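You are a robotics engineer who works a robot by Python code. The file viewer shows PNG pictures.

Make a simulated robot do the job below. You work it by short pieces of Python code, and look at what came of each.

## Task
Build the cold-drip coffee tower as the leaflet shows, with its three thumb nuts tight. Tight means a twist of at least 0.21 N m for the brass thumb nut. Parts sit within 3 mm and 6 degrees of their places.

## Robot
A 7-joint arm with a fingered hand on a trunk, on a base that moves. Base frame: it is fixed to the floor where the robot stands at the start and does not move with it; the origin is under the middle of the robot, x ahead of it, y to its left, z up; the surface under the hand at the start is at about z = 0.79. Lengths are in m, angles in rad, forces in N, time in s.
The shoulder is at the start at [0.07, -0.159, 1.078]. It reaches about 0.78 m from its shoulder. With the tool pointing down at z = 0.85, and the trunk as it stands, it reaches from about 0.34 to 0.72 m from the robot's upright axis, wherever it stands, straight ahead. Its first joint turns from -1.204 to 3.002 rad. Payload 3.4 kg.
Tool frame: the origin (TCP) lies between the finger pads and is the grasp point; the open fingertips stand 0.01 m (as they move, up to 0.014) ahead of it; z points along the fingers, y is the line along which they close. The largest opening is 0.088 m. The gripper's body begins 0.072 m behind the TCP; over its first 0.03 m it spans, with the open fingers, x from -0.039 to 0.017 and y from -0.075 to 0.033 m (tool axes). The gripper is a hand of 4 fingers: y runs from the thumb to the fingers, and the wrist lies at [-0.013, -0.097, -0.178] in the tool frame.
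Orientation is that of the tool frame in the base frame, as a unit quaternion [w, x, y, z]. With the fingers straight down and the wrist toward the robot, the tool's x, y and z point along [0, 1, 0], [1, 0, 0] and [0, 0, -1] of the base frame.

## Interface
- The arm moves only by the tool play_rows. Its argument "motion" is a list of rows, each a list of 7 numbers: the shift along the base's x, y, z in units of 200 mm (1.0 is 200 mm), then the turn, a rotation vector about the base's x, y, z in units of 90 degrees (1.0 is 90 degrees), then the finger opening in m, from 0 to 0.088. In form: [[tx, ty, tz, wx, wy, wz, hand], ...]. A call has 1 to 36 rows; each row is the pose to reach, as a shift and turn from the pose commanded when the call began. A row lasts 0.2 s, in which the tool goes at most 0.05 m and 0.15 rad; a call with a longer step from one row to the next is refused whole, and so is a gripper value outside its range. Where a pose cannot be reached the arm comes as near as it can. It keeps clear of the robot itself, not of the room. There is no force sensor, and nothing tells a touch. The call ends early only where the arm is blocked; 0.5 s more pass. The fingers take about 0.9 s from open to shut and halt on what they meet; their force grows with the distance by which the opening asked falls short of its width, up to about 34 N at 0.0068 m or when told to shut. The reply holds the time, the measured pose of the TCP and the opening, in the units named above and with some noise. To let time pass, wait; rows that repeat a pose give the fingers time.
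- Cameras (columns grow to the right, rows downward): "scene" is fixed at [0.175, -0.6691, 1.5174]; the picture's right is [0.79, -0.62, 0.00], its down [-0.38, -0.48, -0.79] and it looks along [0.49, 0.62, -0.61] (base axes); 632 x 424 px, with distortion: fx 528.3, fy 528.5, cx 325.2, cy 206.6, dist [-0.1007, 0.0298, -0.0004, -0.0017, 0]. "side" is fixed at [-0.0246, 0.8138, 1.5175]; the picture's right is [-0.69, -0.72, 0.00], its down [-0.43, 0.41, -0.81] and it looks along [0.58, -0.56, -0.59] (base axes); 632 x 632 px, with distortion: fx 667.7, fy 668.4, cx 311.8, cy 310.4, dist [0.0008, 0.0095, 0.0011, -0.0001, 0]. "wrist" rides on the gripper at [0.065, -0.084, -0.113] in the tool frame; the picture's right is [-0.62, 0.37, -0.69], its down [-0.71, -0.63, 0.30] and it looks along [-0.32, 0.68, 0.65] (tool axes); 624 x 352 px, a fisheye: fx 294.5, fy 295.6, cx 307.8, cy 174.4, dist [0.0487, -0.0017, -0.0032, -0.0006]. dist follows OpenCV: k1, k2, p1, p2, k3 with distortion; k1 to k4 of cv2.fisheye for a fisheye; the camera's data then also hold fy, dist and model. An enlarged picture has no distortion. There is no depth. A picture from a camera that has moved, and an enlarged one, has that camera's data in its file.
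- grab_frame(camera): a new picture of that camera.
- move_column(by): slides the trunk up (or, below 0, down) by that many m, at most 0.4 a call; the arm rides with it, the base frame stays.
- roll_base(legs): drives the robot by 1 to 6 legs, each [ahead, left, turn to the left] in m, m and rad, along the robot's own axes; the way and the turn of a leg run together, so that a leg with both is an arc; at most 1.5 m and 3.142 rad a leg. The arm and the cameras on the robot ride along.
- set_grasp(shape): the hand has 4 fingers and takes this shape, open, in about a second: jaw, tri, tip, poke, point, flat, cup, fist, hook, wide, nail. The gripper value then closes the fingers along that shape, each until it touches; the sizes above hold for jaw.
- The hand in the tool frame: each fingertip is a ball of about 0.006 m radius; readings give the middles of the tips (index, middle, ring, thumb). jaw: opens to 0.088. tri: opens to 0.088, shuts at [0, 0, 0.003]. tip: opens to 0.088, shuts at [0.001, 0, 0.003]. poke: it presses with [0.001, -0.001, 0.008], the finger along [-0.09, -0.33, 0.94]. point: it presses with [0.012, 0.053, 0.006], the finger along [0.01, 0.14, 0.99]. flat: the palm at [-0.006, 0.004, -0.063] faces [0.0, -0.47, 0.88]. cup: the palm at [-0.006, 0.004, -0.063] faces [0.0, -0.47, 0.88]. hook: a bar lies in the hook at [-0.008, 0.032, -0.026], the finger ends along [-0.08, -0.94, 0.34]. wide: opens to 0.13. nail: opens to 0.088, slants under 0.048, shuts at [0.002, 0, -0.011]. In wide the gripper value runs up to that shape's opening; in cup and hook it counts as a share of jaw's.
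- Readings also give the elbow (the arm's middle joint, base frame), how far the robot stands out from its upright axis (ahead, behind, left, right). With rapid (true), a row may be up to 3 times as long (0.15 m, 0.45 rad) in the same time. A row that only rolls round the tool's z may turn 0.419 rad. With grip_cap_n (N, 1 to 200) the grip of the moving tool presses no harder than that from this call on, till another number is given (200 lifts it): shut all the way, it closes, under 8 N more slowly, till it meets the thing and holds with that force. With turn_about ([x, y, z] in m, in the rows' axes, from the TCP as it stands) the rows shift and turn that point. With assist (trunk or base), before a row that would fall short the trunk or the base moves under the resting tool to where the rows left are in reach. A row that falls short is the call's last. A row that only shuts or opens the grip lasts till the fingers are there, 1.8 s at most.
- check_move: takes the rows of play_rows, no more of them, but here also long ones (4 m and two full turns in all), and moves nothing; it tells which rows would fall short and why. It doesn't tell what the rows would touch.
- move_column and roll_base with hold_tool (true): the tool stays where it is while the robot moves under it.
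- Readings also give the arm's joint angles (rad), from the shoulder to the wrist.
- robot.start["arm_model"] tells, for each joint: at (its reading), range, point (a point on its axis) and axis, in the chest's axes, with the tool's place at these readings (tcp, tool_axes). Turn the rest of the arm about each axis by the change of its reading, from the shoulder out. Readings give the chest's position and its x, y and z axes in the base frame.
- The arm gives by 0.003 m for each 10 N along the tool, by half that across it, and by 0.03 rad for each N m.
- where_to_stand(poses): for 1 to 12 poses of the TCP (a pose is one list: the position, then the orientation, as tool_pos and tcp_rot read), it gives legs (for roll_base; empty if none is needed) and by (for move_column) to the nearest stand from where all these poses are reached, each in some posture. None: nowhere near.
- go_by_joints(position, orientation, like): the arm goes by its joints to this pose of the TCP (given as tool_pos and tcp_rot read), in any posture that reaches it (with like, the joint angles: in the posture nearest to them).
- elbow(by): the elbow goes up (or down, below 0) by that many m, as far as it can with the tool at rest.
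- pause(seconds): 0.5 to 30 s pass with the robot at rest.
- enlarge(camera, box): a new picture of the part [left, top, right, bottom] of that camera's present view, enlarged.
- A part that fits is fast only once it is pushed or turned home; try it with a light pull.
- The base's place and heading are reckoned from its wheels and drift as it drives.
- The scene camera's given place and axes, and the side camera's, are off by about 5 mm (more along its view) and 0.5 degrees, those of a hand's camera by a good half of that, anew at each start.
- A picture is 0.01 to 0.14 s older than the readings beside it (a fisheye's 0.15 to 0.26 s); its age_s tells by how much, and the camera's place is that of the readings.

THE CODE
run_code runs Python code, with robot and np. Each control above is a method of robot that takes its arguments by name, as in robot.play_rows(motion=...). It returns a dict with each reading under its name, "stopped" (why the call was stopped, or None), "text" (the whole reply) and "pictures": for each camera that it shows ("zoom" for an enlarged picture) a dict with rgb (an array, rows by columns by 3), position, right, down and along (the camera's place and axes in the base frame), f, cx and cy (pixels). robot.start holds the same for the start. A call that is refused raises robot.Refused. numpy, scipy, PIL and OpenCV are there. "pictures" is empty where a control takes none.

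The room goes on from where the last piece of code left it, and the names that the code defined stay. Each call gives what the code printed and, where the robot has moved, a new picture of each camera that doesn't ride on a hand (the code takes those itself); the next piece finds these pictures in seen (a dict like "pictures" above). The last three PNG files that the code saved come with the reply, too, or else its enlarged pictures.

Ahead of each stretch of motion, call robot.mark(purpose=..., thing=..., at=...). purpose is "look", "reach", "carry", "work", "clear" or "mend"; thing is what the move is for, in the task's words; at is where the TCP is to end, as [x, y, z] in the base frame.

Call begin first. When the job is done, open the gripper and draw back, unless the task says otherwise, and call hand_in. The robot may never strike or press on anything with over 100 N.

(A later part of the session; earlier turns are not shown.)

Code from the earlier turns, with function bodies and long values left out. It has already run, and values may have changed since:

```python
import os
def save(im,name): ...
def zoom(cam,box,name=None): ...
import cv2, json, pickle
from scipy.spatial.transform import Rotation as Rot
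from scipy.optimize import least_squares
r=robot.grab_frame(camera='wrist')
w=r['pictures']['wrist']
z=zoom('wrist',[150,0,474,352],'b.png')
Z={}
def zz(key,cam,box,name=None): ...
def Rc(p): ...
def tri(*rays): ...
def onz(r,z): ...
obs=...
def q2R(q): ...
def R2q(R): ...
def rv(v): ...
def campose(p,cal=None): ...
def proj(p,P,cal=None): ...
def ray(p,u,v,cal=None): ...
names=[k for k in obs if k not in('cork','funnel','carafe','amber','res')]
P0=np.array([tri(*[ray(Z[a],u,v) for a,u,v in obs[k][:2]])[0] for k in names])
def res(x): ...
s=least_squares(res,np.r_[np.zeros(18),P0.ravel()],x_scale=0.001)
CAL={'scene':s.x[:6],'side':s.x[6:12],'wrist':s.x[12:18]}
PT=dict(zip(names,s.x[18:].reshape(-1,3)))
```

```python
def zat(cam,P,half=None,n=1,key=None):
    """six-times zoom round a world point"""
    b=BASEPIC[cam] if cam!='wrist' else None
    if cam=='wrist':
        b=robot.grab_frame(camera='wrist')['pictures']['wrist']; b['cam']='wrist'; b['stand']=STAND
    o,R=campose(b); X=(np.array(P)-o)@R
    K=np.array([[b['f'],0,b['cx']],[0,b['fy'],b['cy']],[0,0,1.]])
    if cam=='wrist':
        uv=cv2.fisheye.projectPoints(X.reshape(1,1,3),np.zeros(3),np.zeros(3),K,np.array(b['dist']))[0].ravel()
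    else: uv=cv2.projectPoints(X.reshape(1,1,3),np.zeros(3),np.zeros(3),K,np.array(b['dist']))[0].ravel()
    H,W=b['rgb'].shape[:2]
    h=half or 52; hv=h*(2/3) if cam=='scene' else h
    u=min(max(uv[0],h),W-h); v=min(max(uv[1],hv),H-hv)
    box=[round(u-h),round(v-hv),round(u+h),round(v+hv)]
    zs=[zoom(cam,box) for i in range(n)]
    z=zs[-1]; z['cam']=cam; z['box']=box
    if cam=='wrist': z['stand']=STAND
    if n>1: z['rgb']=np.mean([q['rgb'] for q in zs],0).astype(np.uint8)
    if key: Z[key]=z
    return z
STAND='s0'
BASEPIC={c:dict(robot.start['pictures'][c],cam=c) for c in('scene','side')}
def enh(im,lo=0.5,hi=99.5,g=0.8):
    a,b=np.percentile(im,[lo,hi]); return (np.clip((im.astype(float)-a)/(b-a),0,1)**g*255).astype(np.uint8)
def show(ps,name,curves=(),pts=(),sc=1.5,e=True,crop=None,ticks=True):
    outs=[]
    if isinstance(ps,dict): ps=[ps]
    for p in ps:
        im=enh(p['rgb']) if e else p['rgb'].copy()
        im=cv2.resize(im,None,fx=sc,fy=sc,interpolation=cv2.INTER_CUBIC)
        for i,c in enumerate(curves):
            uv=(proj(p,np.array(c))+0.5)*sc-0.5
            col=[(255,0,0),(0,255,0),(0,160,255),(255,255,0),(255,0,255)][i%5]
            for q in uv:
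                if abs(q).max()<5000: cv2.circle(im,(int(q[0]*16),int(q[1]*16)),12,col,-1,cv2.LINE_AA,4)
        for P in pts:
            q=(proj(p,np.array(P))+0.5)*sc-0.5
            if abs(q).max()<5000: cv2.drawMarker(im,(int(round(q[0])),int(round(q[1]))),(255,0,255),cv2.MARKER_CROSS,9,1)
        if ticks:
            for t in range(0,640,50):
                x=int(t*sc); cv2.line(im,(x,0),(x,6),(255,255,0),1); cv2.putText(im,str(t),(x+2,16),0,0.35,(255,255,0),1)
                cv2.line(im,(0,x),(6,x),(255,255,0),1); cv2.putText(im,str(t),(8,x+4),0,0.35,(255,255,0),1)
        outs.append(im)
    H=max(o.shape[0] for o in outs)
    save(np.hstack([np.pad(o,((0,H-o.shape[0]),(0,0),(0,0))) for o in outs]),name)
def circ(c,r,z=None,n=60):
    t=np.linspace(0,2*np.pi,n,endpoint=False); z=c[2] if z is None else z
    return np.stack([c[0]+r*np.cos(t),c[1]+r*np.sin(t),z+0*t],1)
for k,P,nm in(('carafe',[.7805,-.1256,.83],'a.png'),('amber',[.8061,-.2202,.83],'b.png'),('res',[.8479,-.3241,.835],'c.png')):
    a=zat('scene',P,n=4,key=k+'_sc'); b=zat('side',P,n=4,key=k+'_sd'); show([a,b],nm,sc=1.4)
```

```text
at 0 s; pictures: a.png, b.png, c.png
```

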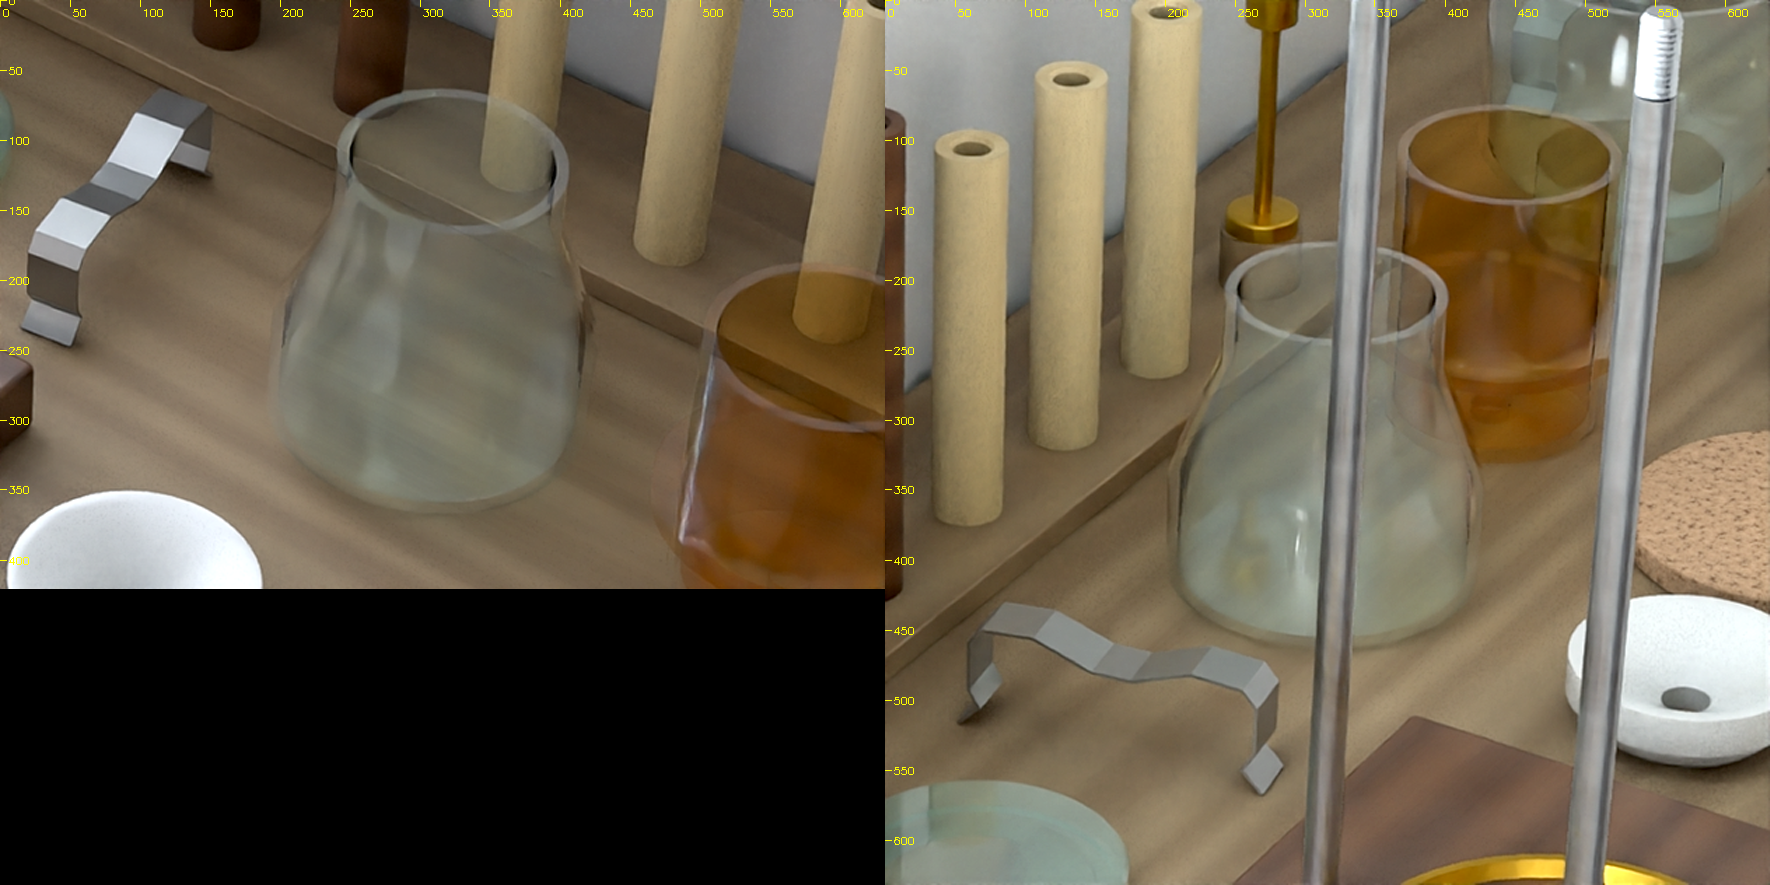

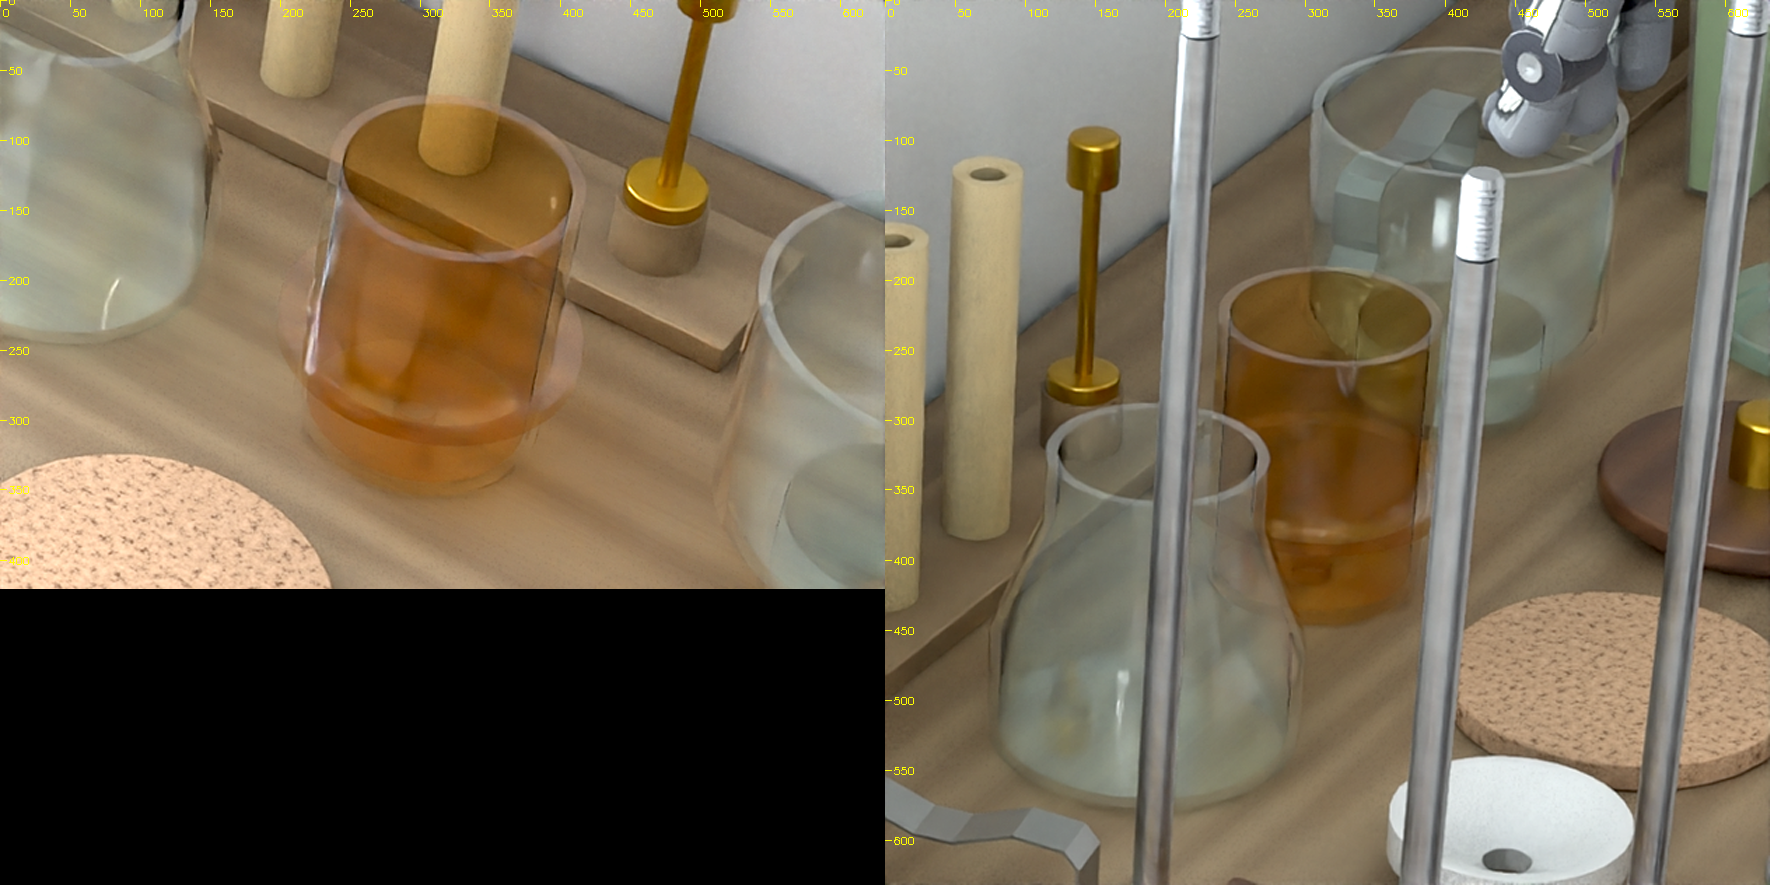

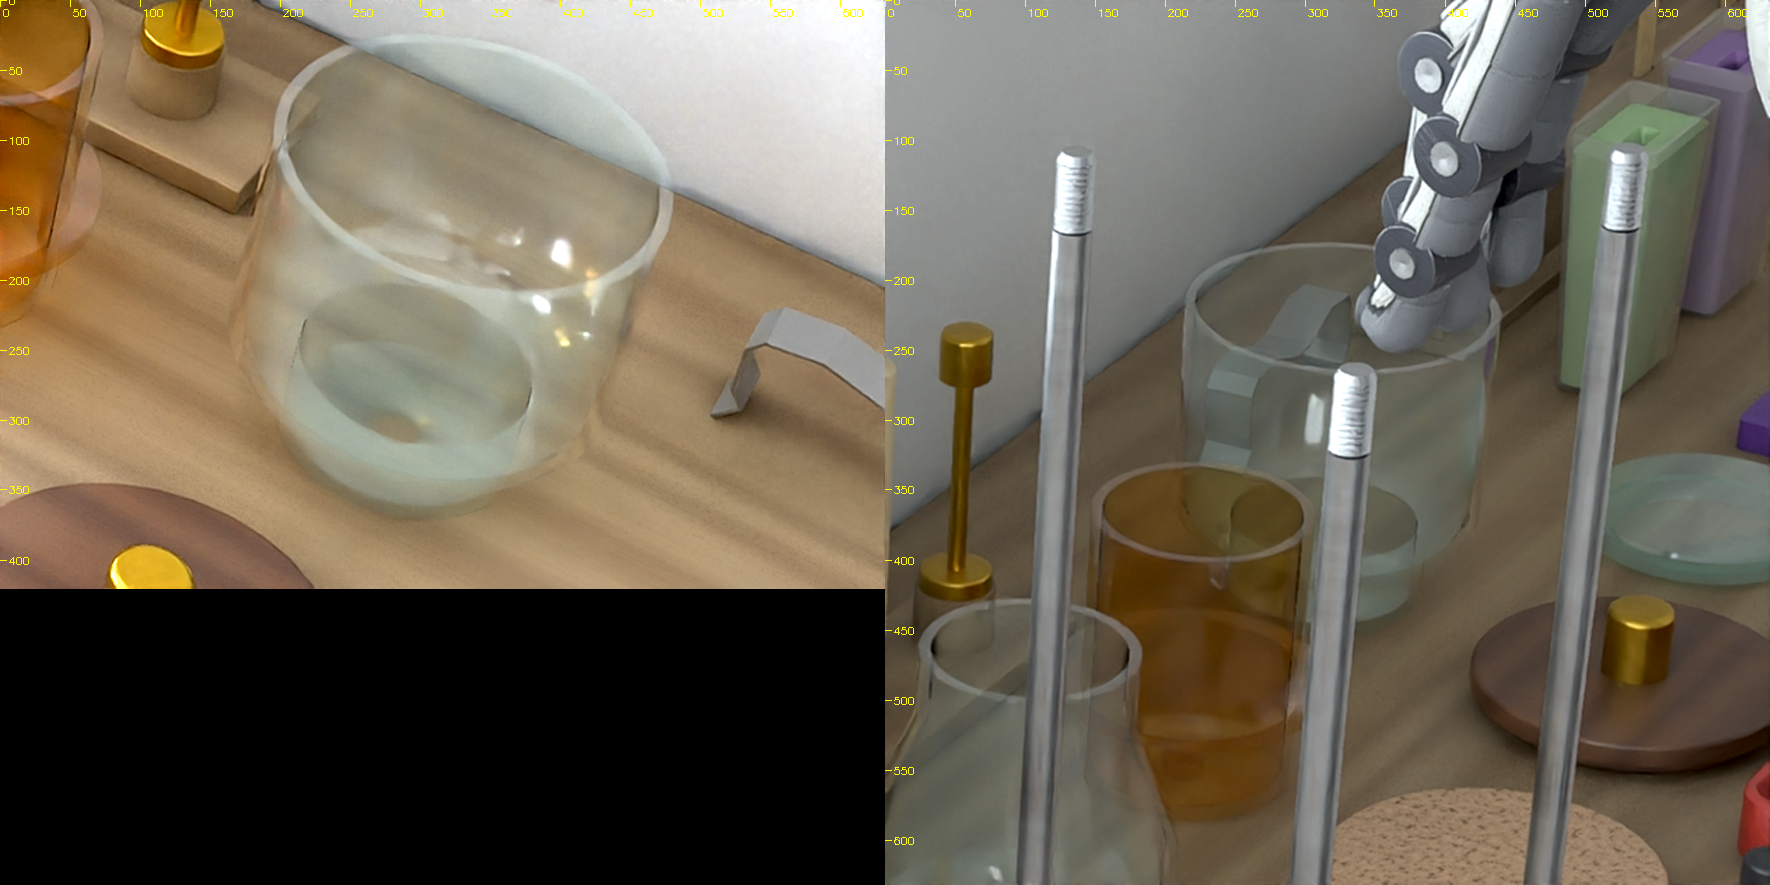

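```python
from scipy.ndimage import map_coordinates, gaussian_filter
def snap(p,uv,nrm,w,sign=0):
    if '_g' not in p: p['_g']=gaussian_filter(p['rgb'].astype(float),(0.8,0.8,0))
    g=p['_g']; H,W=g.shape[:2]
    s=np.arange(-w,w+.01,0.25)
    tan=np.stack([-nrm[:,1],nrm[:,0]],1)
    prof=0
    for t in(-1.5,0,1.5):
        xy=uv[:,None]+nrm[:,None]*s[None,:,None]+tan[:,None]*t
        prof=prof+np.stack([map_coordinates(g[...,c],[xy[...,1],xy[...,0]],order=1,mode='nearest') for c in range(3)],-1)/3
    d=np.gradient(prof,axis=1)*4
    m=np.linalg.norm(d,axis=2) if sign==0 else np.maximum(sign*d.sum(2)/1.7,0)
    i=np.argmax(m*np.exp(-(s/(1.5*w))**2),1)
    st=m[np.arange(len(uv)),i]
    ok=(i>0)&(i<len(s)-1)&(uv[:,0]>w)&(uv[:,0]<W-w)&(uv[:,1]>w)&(uv[:,1]<H-w)&(st>1.0)
    return uv+nrm*s[i][:,None],ok,st
def fitcurves(fn,x0,pics,ws=(6,4,2.5),sign=0,prior=None,verbose=True):
    """fn(x,p)-> list of (N,3) polylines seen in picture p"""
    x=np.array(x0,float)
    for w in ws:
        data=[]
        for p in pics:
            for j,c in enumerate(fn(x,p)):
                uv=proj(p,c); t=np.gradient(uv,axis=0); t/=np.linalg.norm(t,axis=1)[:,None]+1e-9
                n=np.stack([t[:,1],-t[:,0]],1)
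                q,ok,st=snap(p,uv,n,w,sign)
                data.append((q,n,ok))
        def f(y):
            r=[];k=0
            for p in pics:
                for c in fn(y,p):
                    q,n,ok=data[k];k+=1
                    r.append((((proj(p,c)-q)*n).sum(1))[ok])
            if prior is not None: r.append(prior(y))
            return np.concatenate(r)
        s=least_squares(f,x,loss='cauchy',f_scale=0.7,x_scale=1e-3); x=s.x
    if verbose: print('fit',x,'med',round(float(np.median(abs(s.fun))),2),'n',len(s.fun))
    return x
def fitcirc(pics,c,r,**k):
    return fitcurves(lambda x,p:[circ(x[:3],x[3],n=90)],list(c)+[r],pics,**k)
C={}
for k,c,r in(('carafe',[.7805,-.1256,.8694],.0265),('amber',[.8061,-.2202,.8654],.028),('res',[.8479,-.3241,.8754],.044)):
    C[k]=fitcirc([Z[k+'_sc'],Z[k+'_sd']],c,r,ws=(4,3,2))
x=C['carafe']; show([Z['carafe_sc'],Z['carafe_sd']],'a.png',[circ(x,x[3]),circ(x,.0375,.79),circ(x,.0375,.82),circ(x,x[3],.855)],sc=1.4)
x=C['amber']; show([Z['amber_sc'],Z['amber_sd']],'b.png',[circ(x,x[3]),circ(x,.028,.79),circ(x,.035,.81)],sc=1.4)
x=C['res']; show([Z['res_sc'],Z['res_sd']],'c.png',[circ(x,x[3]),circ(x,.028,.79),circ(x,.028,.805),circ(x,x[3],.82)],sc=1.4)
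```

```text
fit [ 0.7805 -0.125   0.8704  0.027 ] med 0.22 n 171
fit [ 0.8067 -0.2199  0.8653  0.0285] med 0.21 n 173
fit [ 0.8478 -0.3241  0.8752  0.0421] med 0.33 n 174
at 0 s; pictures: a.png, b.png, c.png
```

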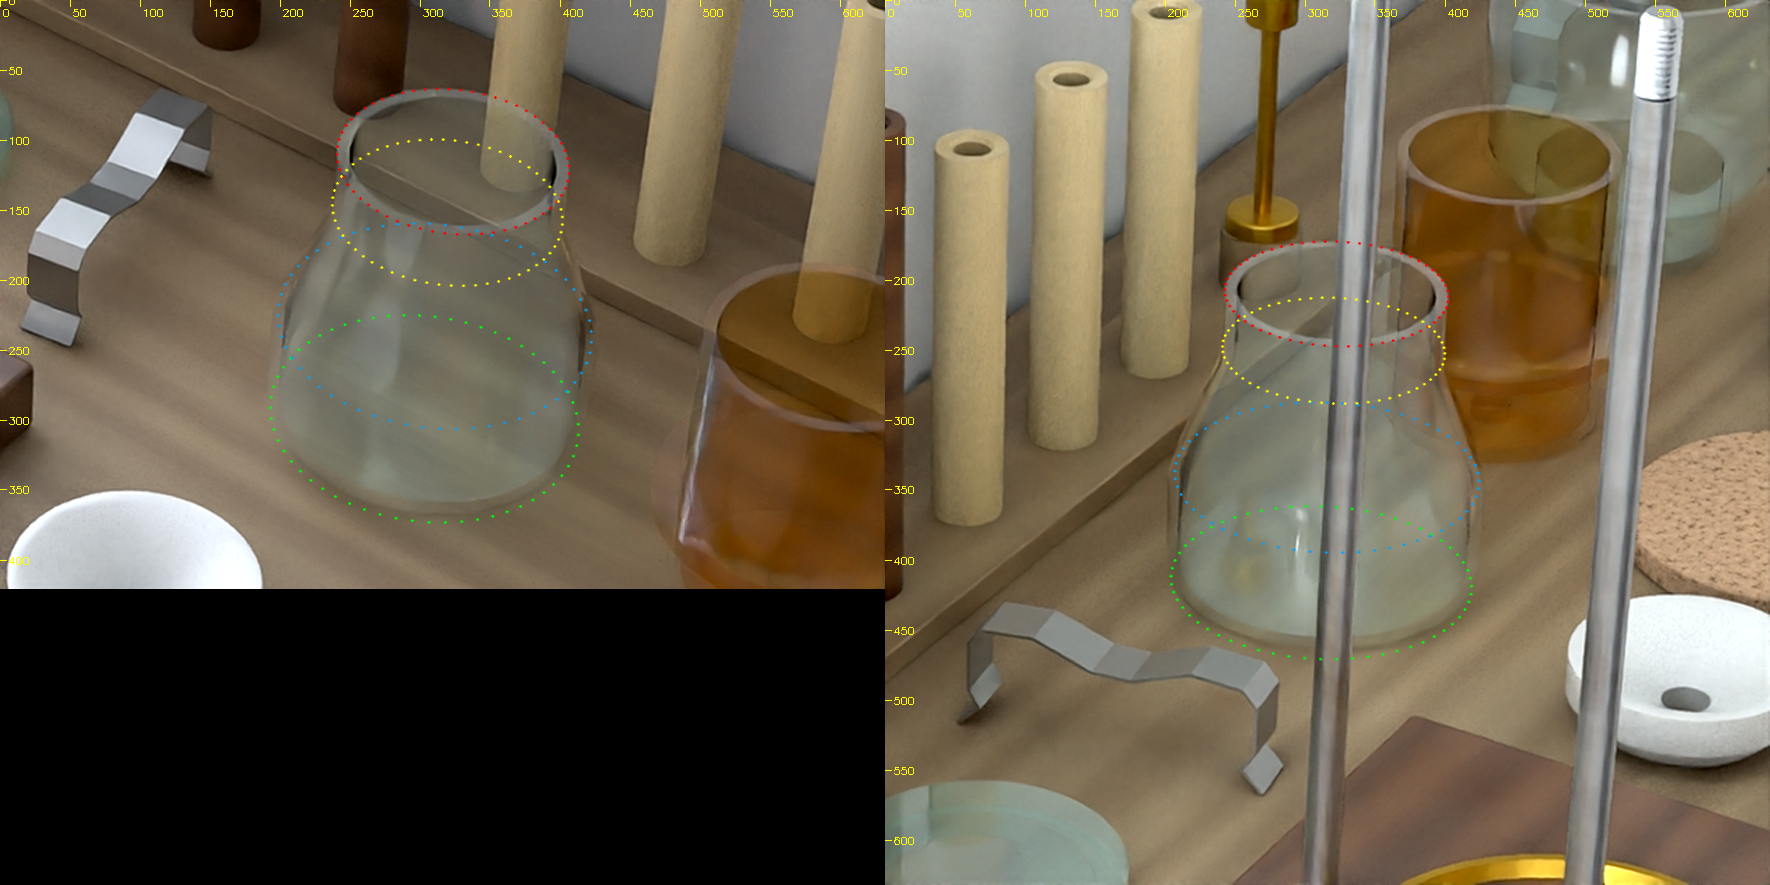

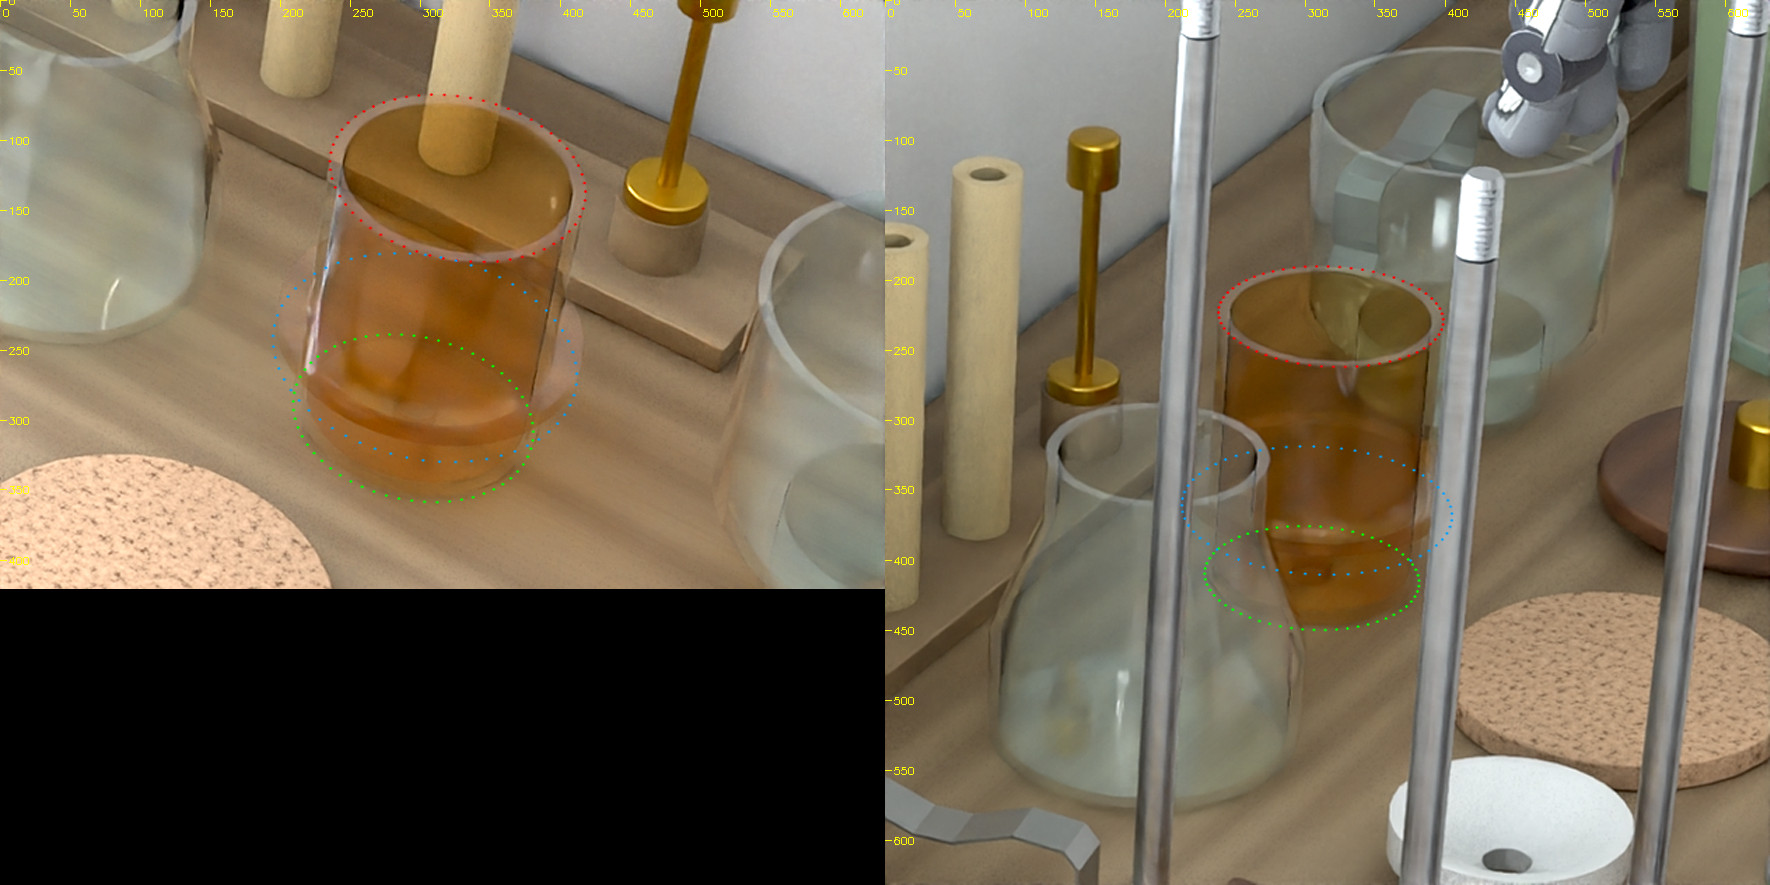

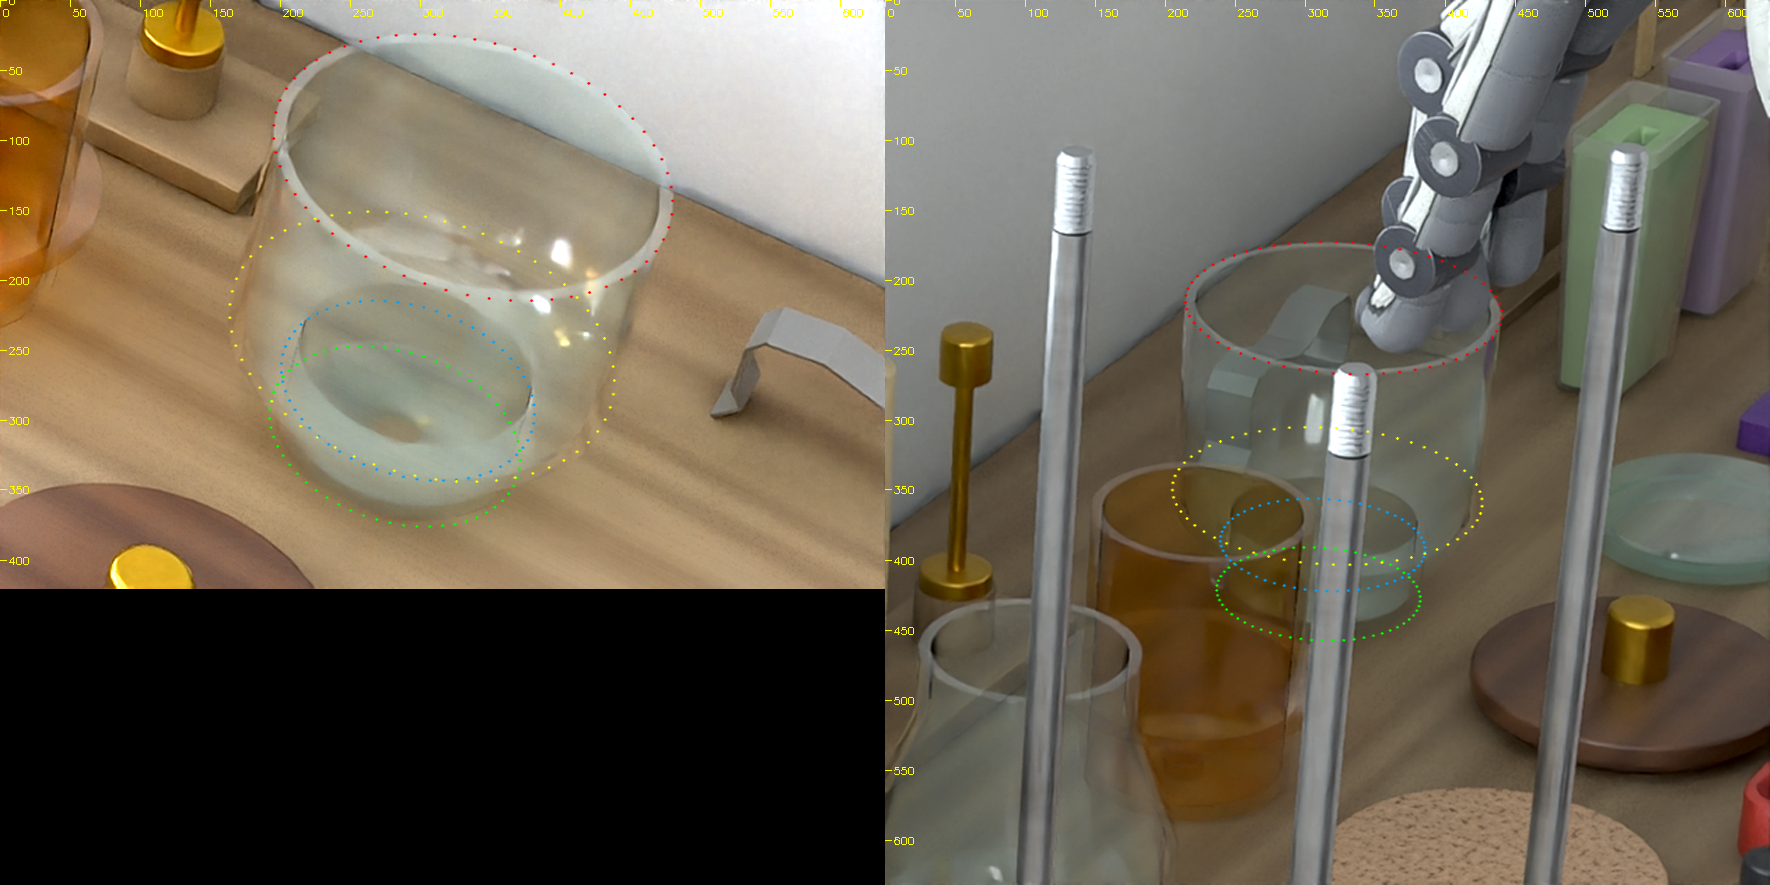

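```python
def pair(k,P,n=3,half=None):
    return [zat('scene',P,n=n,key=k+'_sc',half=half),zat('side',P,n=n,key=k+'_sd',half=half)]
ps=pair('cork',[.69,-.19,.80])
C['cork']=fitcirc(ps,[.7092,-.2257,.7972],.041,ws=(6,4,2))
C['funnel']=fitcirc(ps,[.6747,-.1375,.8085],.028,ws=(6,4,2))
x=C['cork'];y=C['funnel']
show(ps,'a.png',[circ(x,x[3]),circ(x,x[3],.79),circ(y,y[3]),circ(y,y[3],.80),circ(y,.02,.79)],sc=1.4)
ps=pair('ring',[.61,-.005,.81])
C['ring']=fitcirc(ps,[.607,-.005,.813],.045,ws=(8,4,2))
x=C['ring']; show(ps,'b.png',[circ(x,x[3]),circ(x,x[3]-.003),circ(x,x[3],.8095)],sc=1.4)
ps=pair('lid',[.7473,-.3312,.80])
C['lid']=fitcirc(ps,[.7473,-.3312,.802],.043,ws=(6,4,2)); C['lidknob']=fitcirc(ps,[.7473,-.3312,.8186],.009,ws=(4,3,2))
x=C['lid'];y=C['lidknob']; show(ps,'c.png',[circ(x,x[3]),circ(y,y[3],n=24),circ(y,y[3],x[2],n=24),circ(x,.038,.79)],sc=1.4)
```

```text
fit [ 0.7093 -0.2254  0.7976  0.0437] med 0.27 n 176
fit [ 0.6747 -0.1381  0.8082  0.029 ] med 0.24 n 178
fit [ 0.605  -0.0055  0.8135  0.0473] med 0.54 n 171
fit [ 0.747  -0.3321  0.8009  0.0428] med 0.25 n 179
fit [ 0.7464 -0.3322  0.8187  0.0085] med 0.32 n 180
at 0 s; pictures: a.png, b.png, c.png
```

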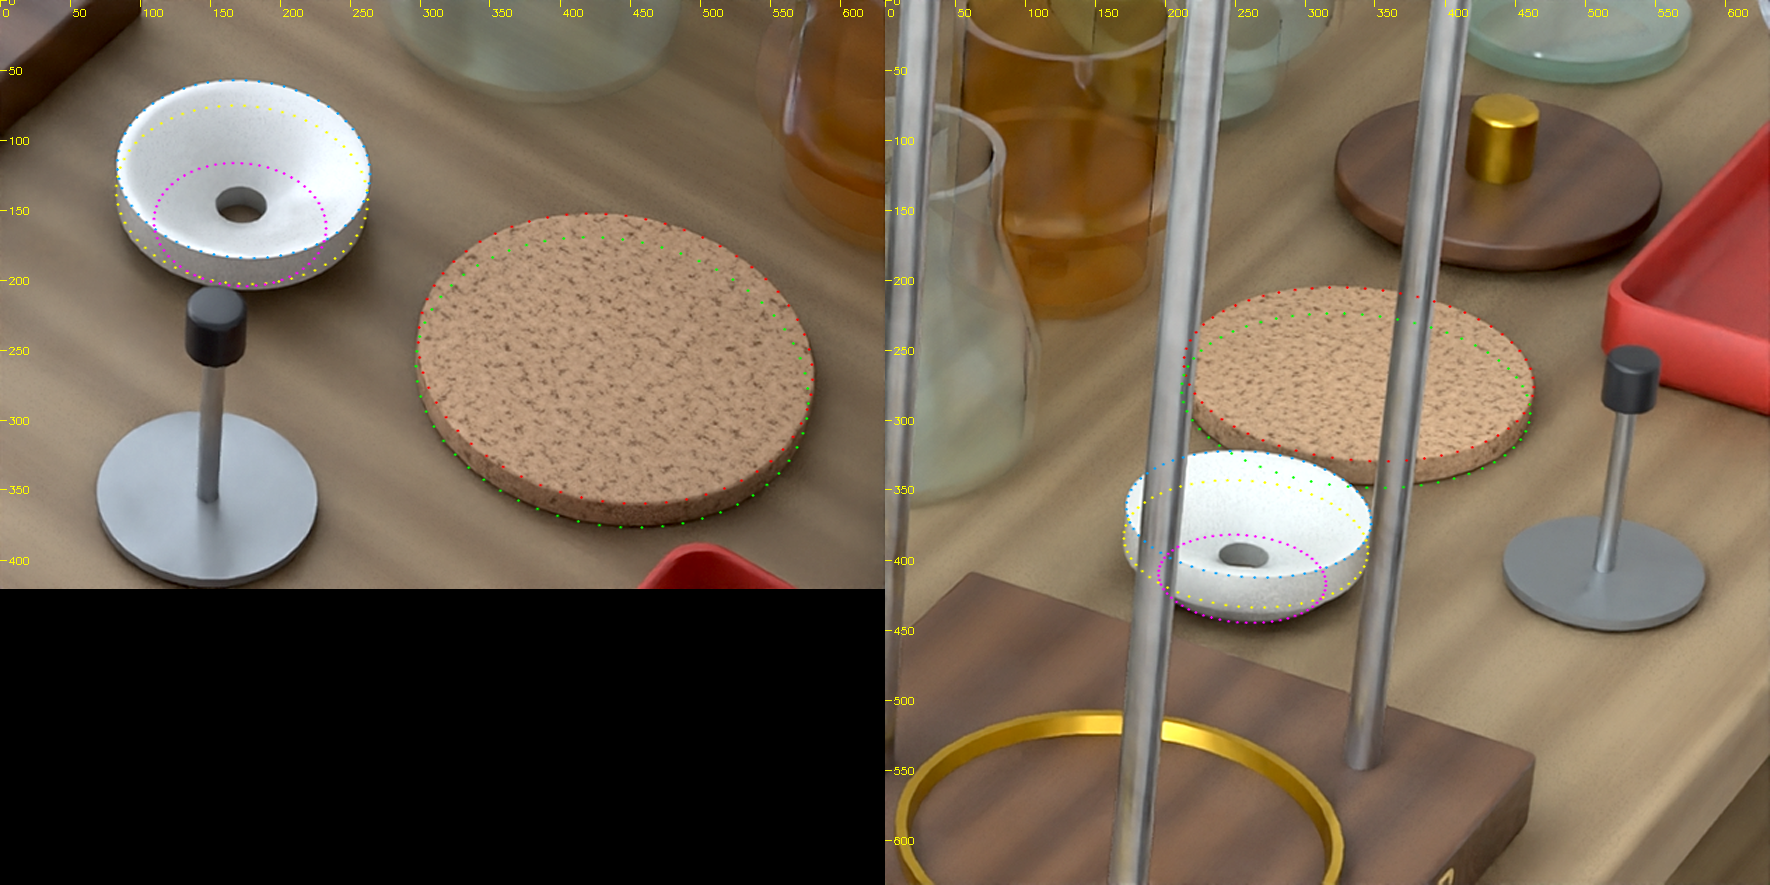

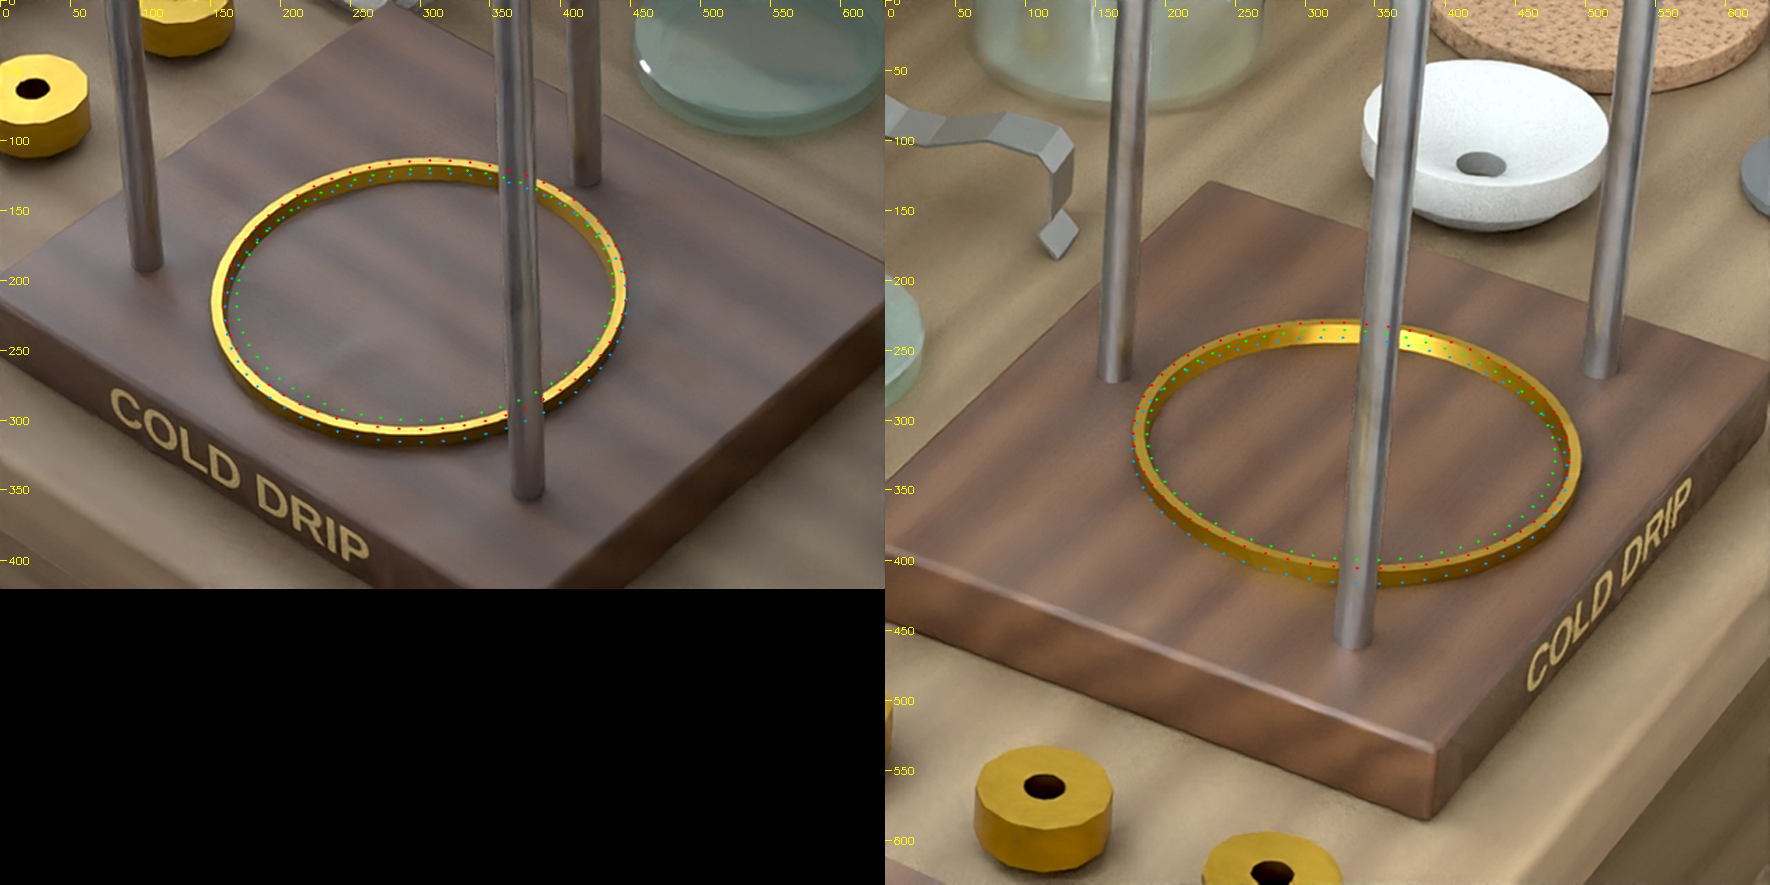

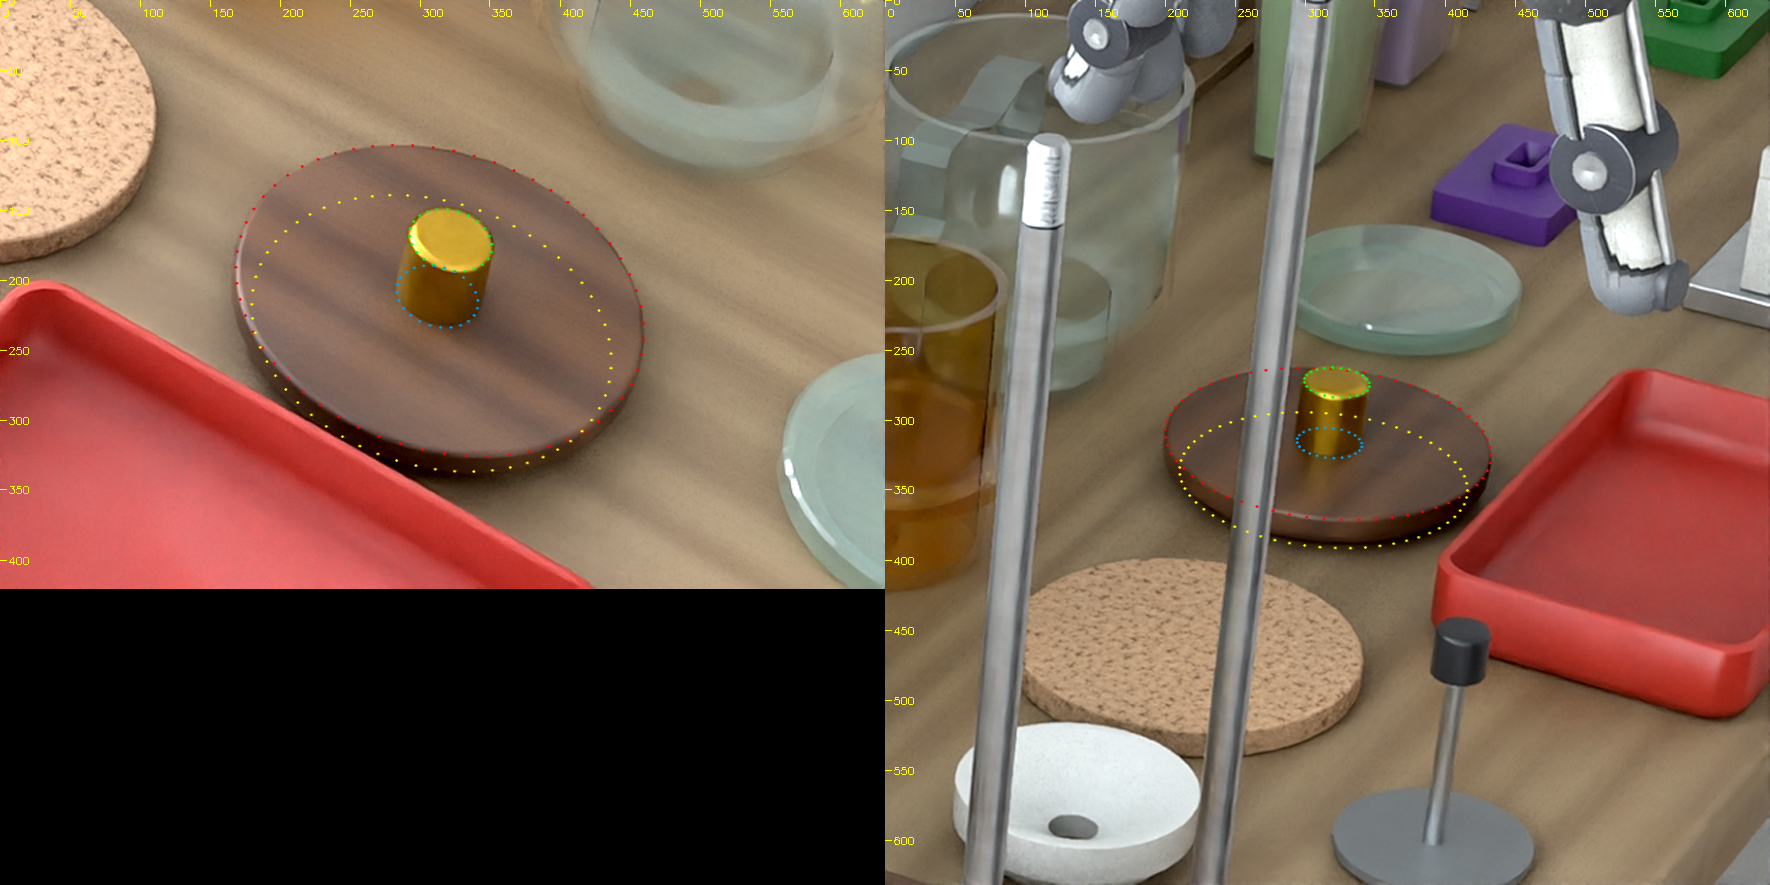

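```python
ps=[Z['ring_sc'],Z['ring_sd']]
def ringfn(x,p):
    o,_=campose(p); a=np.arctan2(o[1]-x[1],o[0]-x[0])
    def arc(r,z,a0,a1,n=60):
        t=np.linspace(a0,a1,n); return np.stack([x[0]+r*np.cos(t),x[1]+r*np.sin(t),z+0*t],1)
    return [arc(x[3],x[2],a+1.3,a+2*np.pi-1.3),arc(x[4],x[2],a-1.7,a+1.7),arc(x[4],x[5],a+2,a+2*np.pi-2),arc(x[3],x[5],a-1.2,a+1.2)]
C['ring']=fitcurves(ringfn,[.6043,-.0052,.8142,.0485,.0455,.8092],ps,ws=(3,2,2))
ps=pair('nuts',[.575,.1247,.80])
for n in('nut1','nut2','nut3'):
    C[n]=fitcirc(ps,PT[n],.0045,ws=(4,3,2)); C[n+'o']=fitcirc(ps,PT[n],.016,ws=(4,3,2))
show(ps,'a.png',[circ(C[n],C[n][3],n=16) for n in('nut1','nut2','nut3')]+[circ(C[n+'o'],C[n+'o'][3],z) for n in('nut1','nut2','nut3') for z in(C[n+'o'][2],.7905)],sc=1.4)
ps=pair('disc',[.5683,.6751,.80])
C['disc']=fitcirc(ps,[.5683,.6751,.8035],.03,ws=(8,4,2)); x=C['disc']
show(ps,'b.png',[circ(x,x[3]),circ(x,x[3],.796),circ(x,.024,.7905)],sc=1.4)
ps=pair('filt',[.6129,-.1975,.82])
C['filtk']=fitcirc(ps,[.6129,-.1975,.8513],.008,ws=(4,3,2));C['filt']=fitcirc(ps,[.6129,-.1975,.793],.024,ws=(4,3,2))
x=C['filt'];y=C['filtk']
show(ps,'c.png',[circ(x,x[3]),circ(y,y[3],n=20),circ(y,y[3],y[2]-.014,n=20)],sc=1.4)
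```

```text
fit [ 0.6033 -0.0056  0.8144  0.0484  0.046   0.8096] med 0.34 n 469
fit [0.5243 0.1127 0.8055 0.0042] med 0.24 n 180
fit [0.5248 0.1128 0.8043 0.0148] med 0.57 n 127
fit [0.5751 0.1245 0.8055 0.0042] med 0.03 n 180
fit [0.5751 0.1245 0.8054 0.0138] med 0.23 n 180
fit [0.6259 0.1363 0.8055 0.0042] med 0.24 n 180
fit [0.6248 0.1362 0.8047 0.0152] med 0.47 n 141
fit [0.5683 0.6752 0.8048 0.0291] med 0.27 n 177
fit [ 0.6131 -0.1986  0.8512  0.0065] med 0.38 n 178
fit [ 0.613  -0.1986  0.7939  0.0238] med 0.29 n 177
at 0 s; pictures: a.png, b.png, c.png
```

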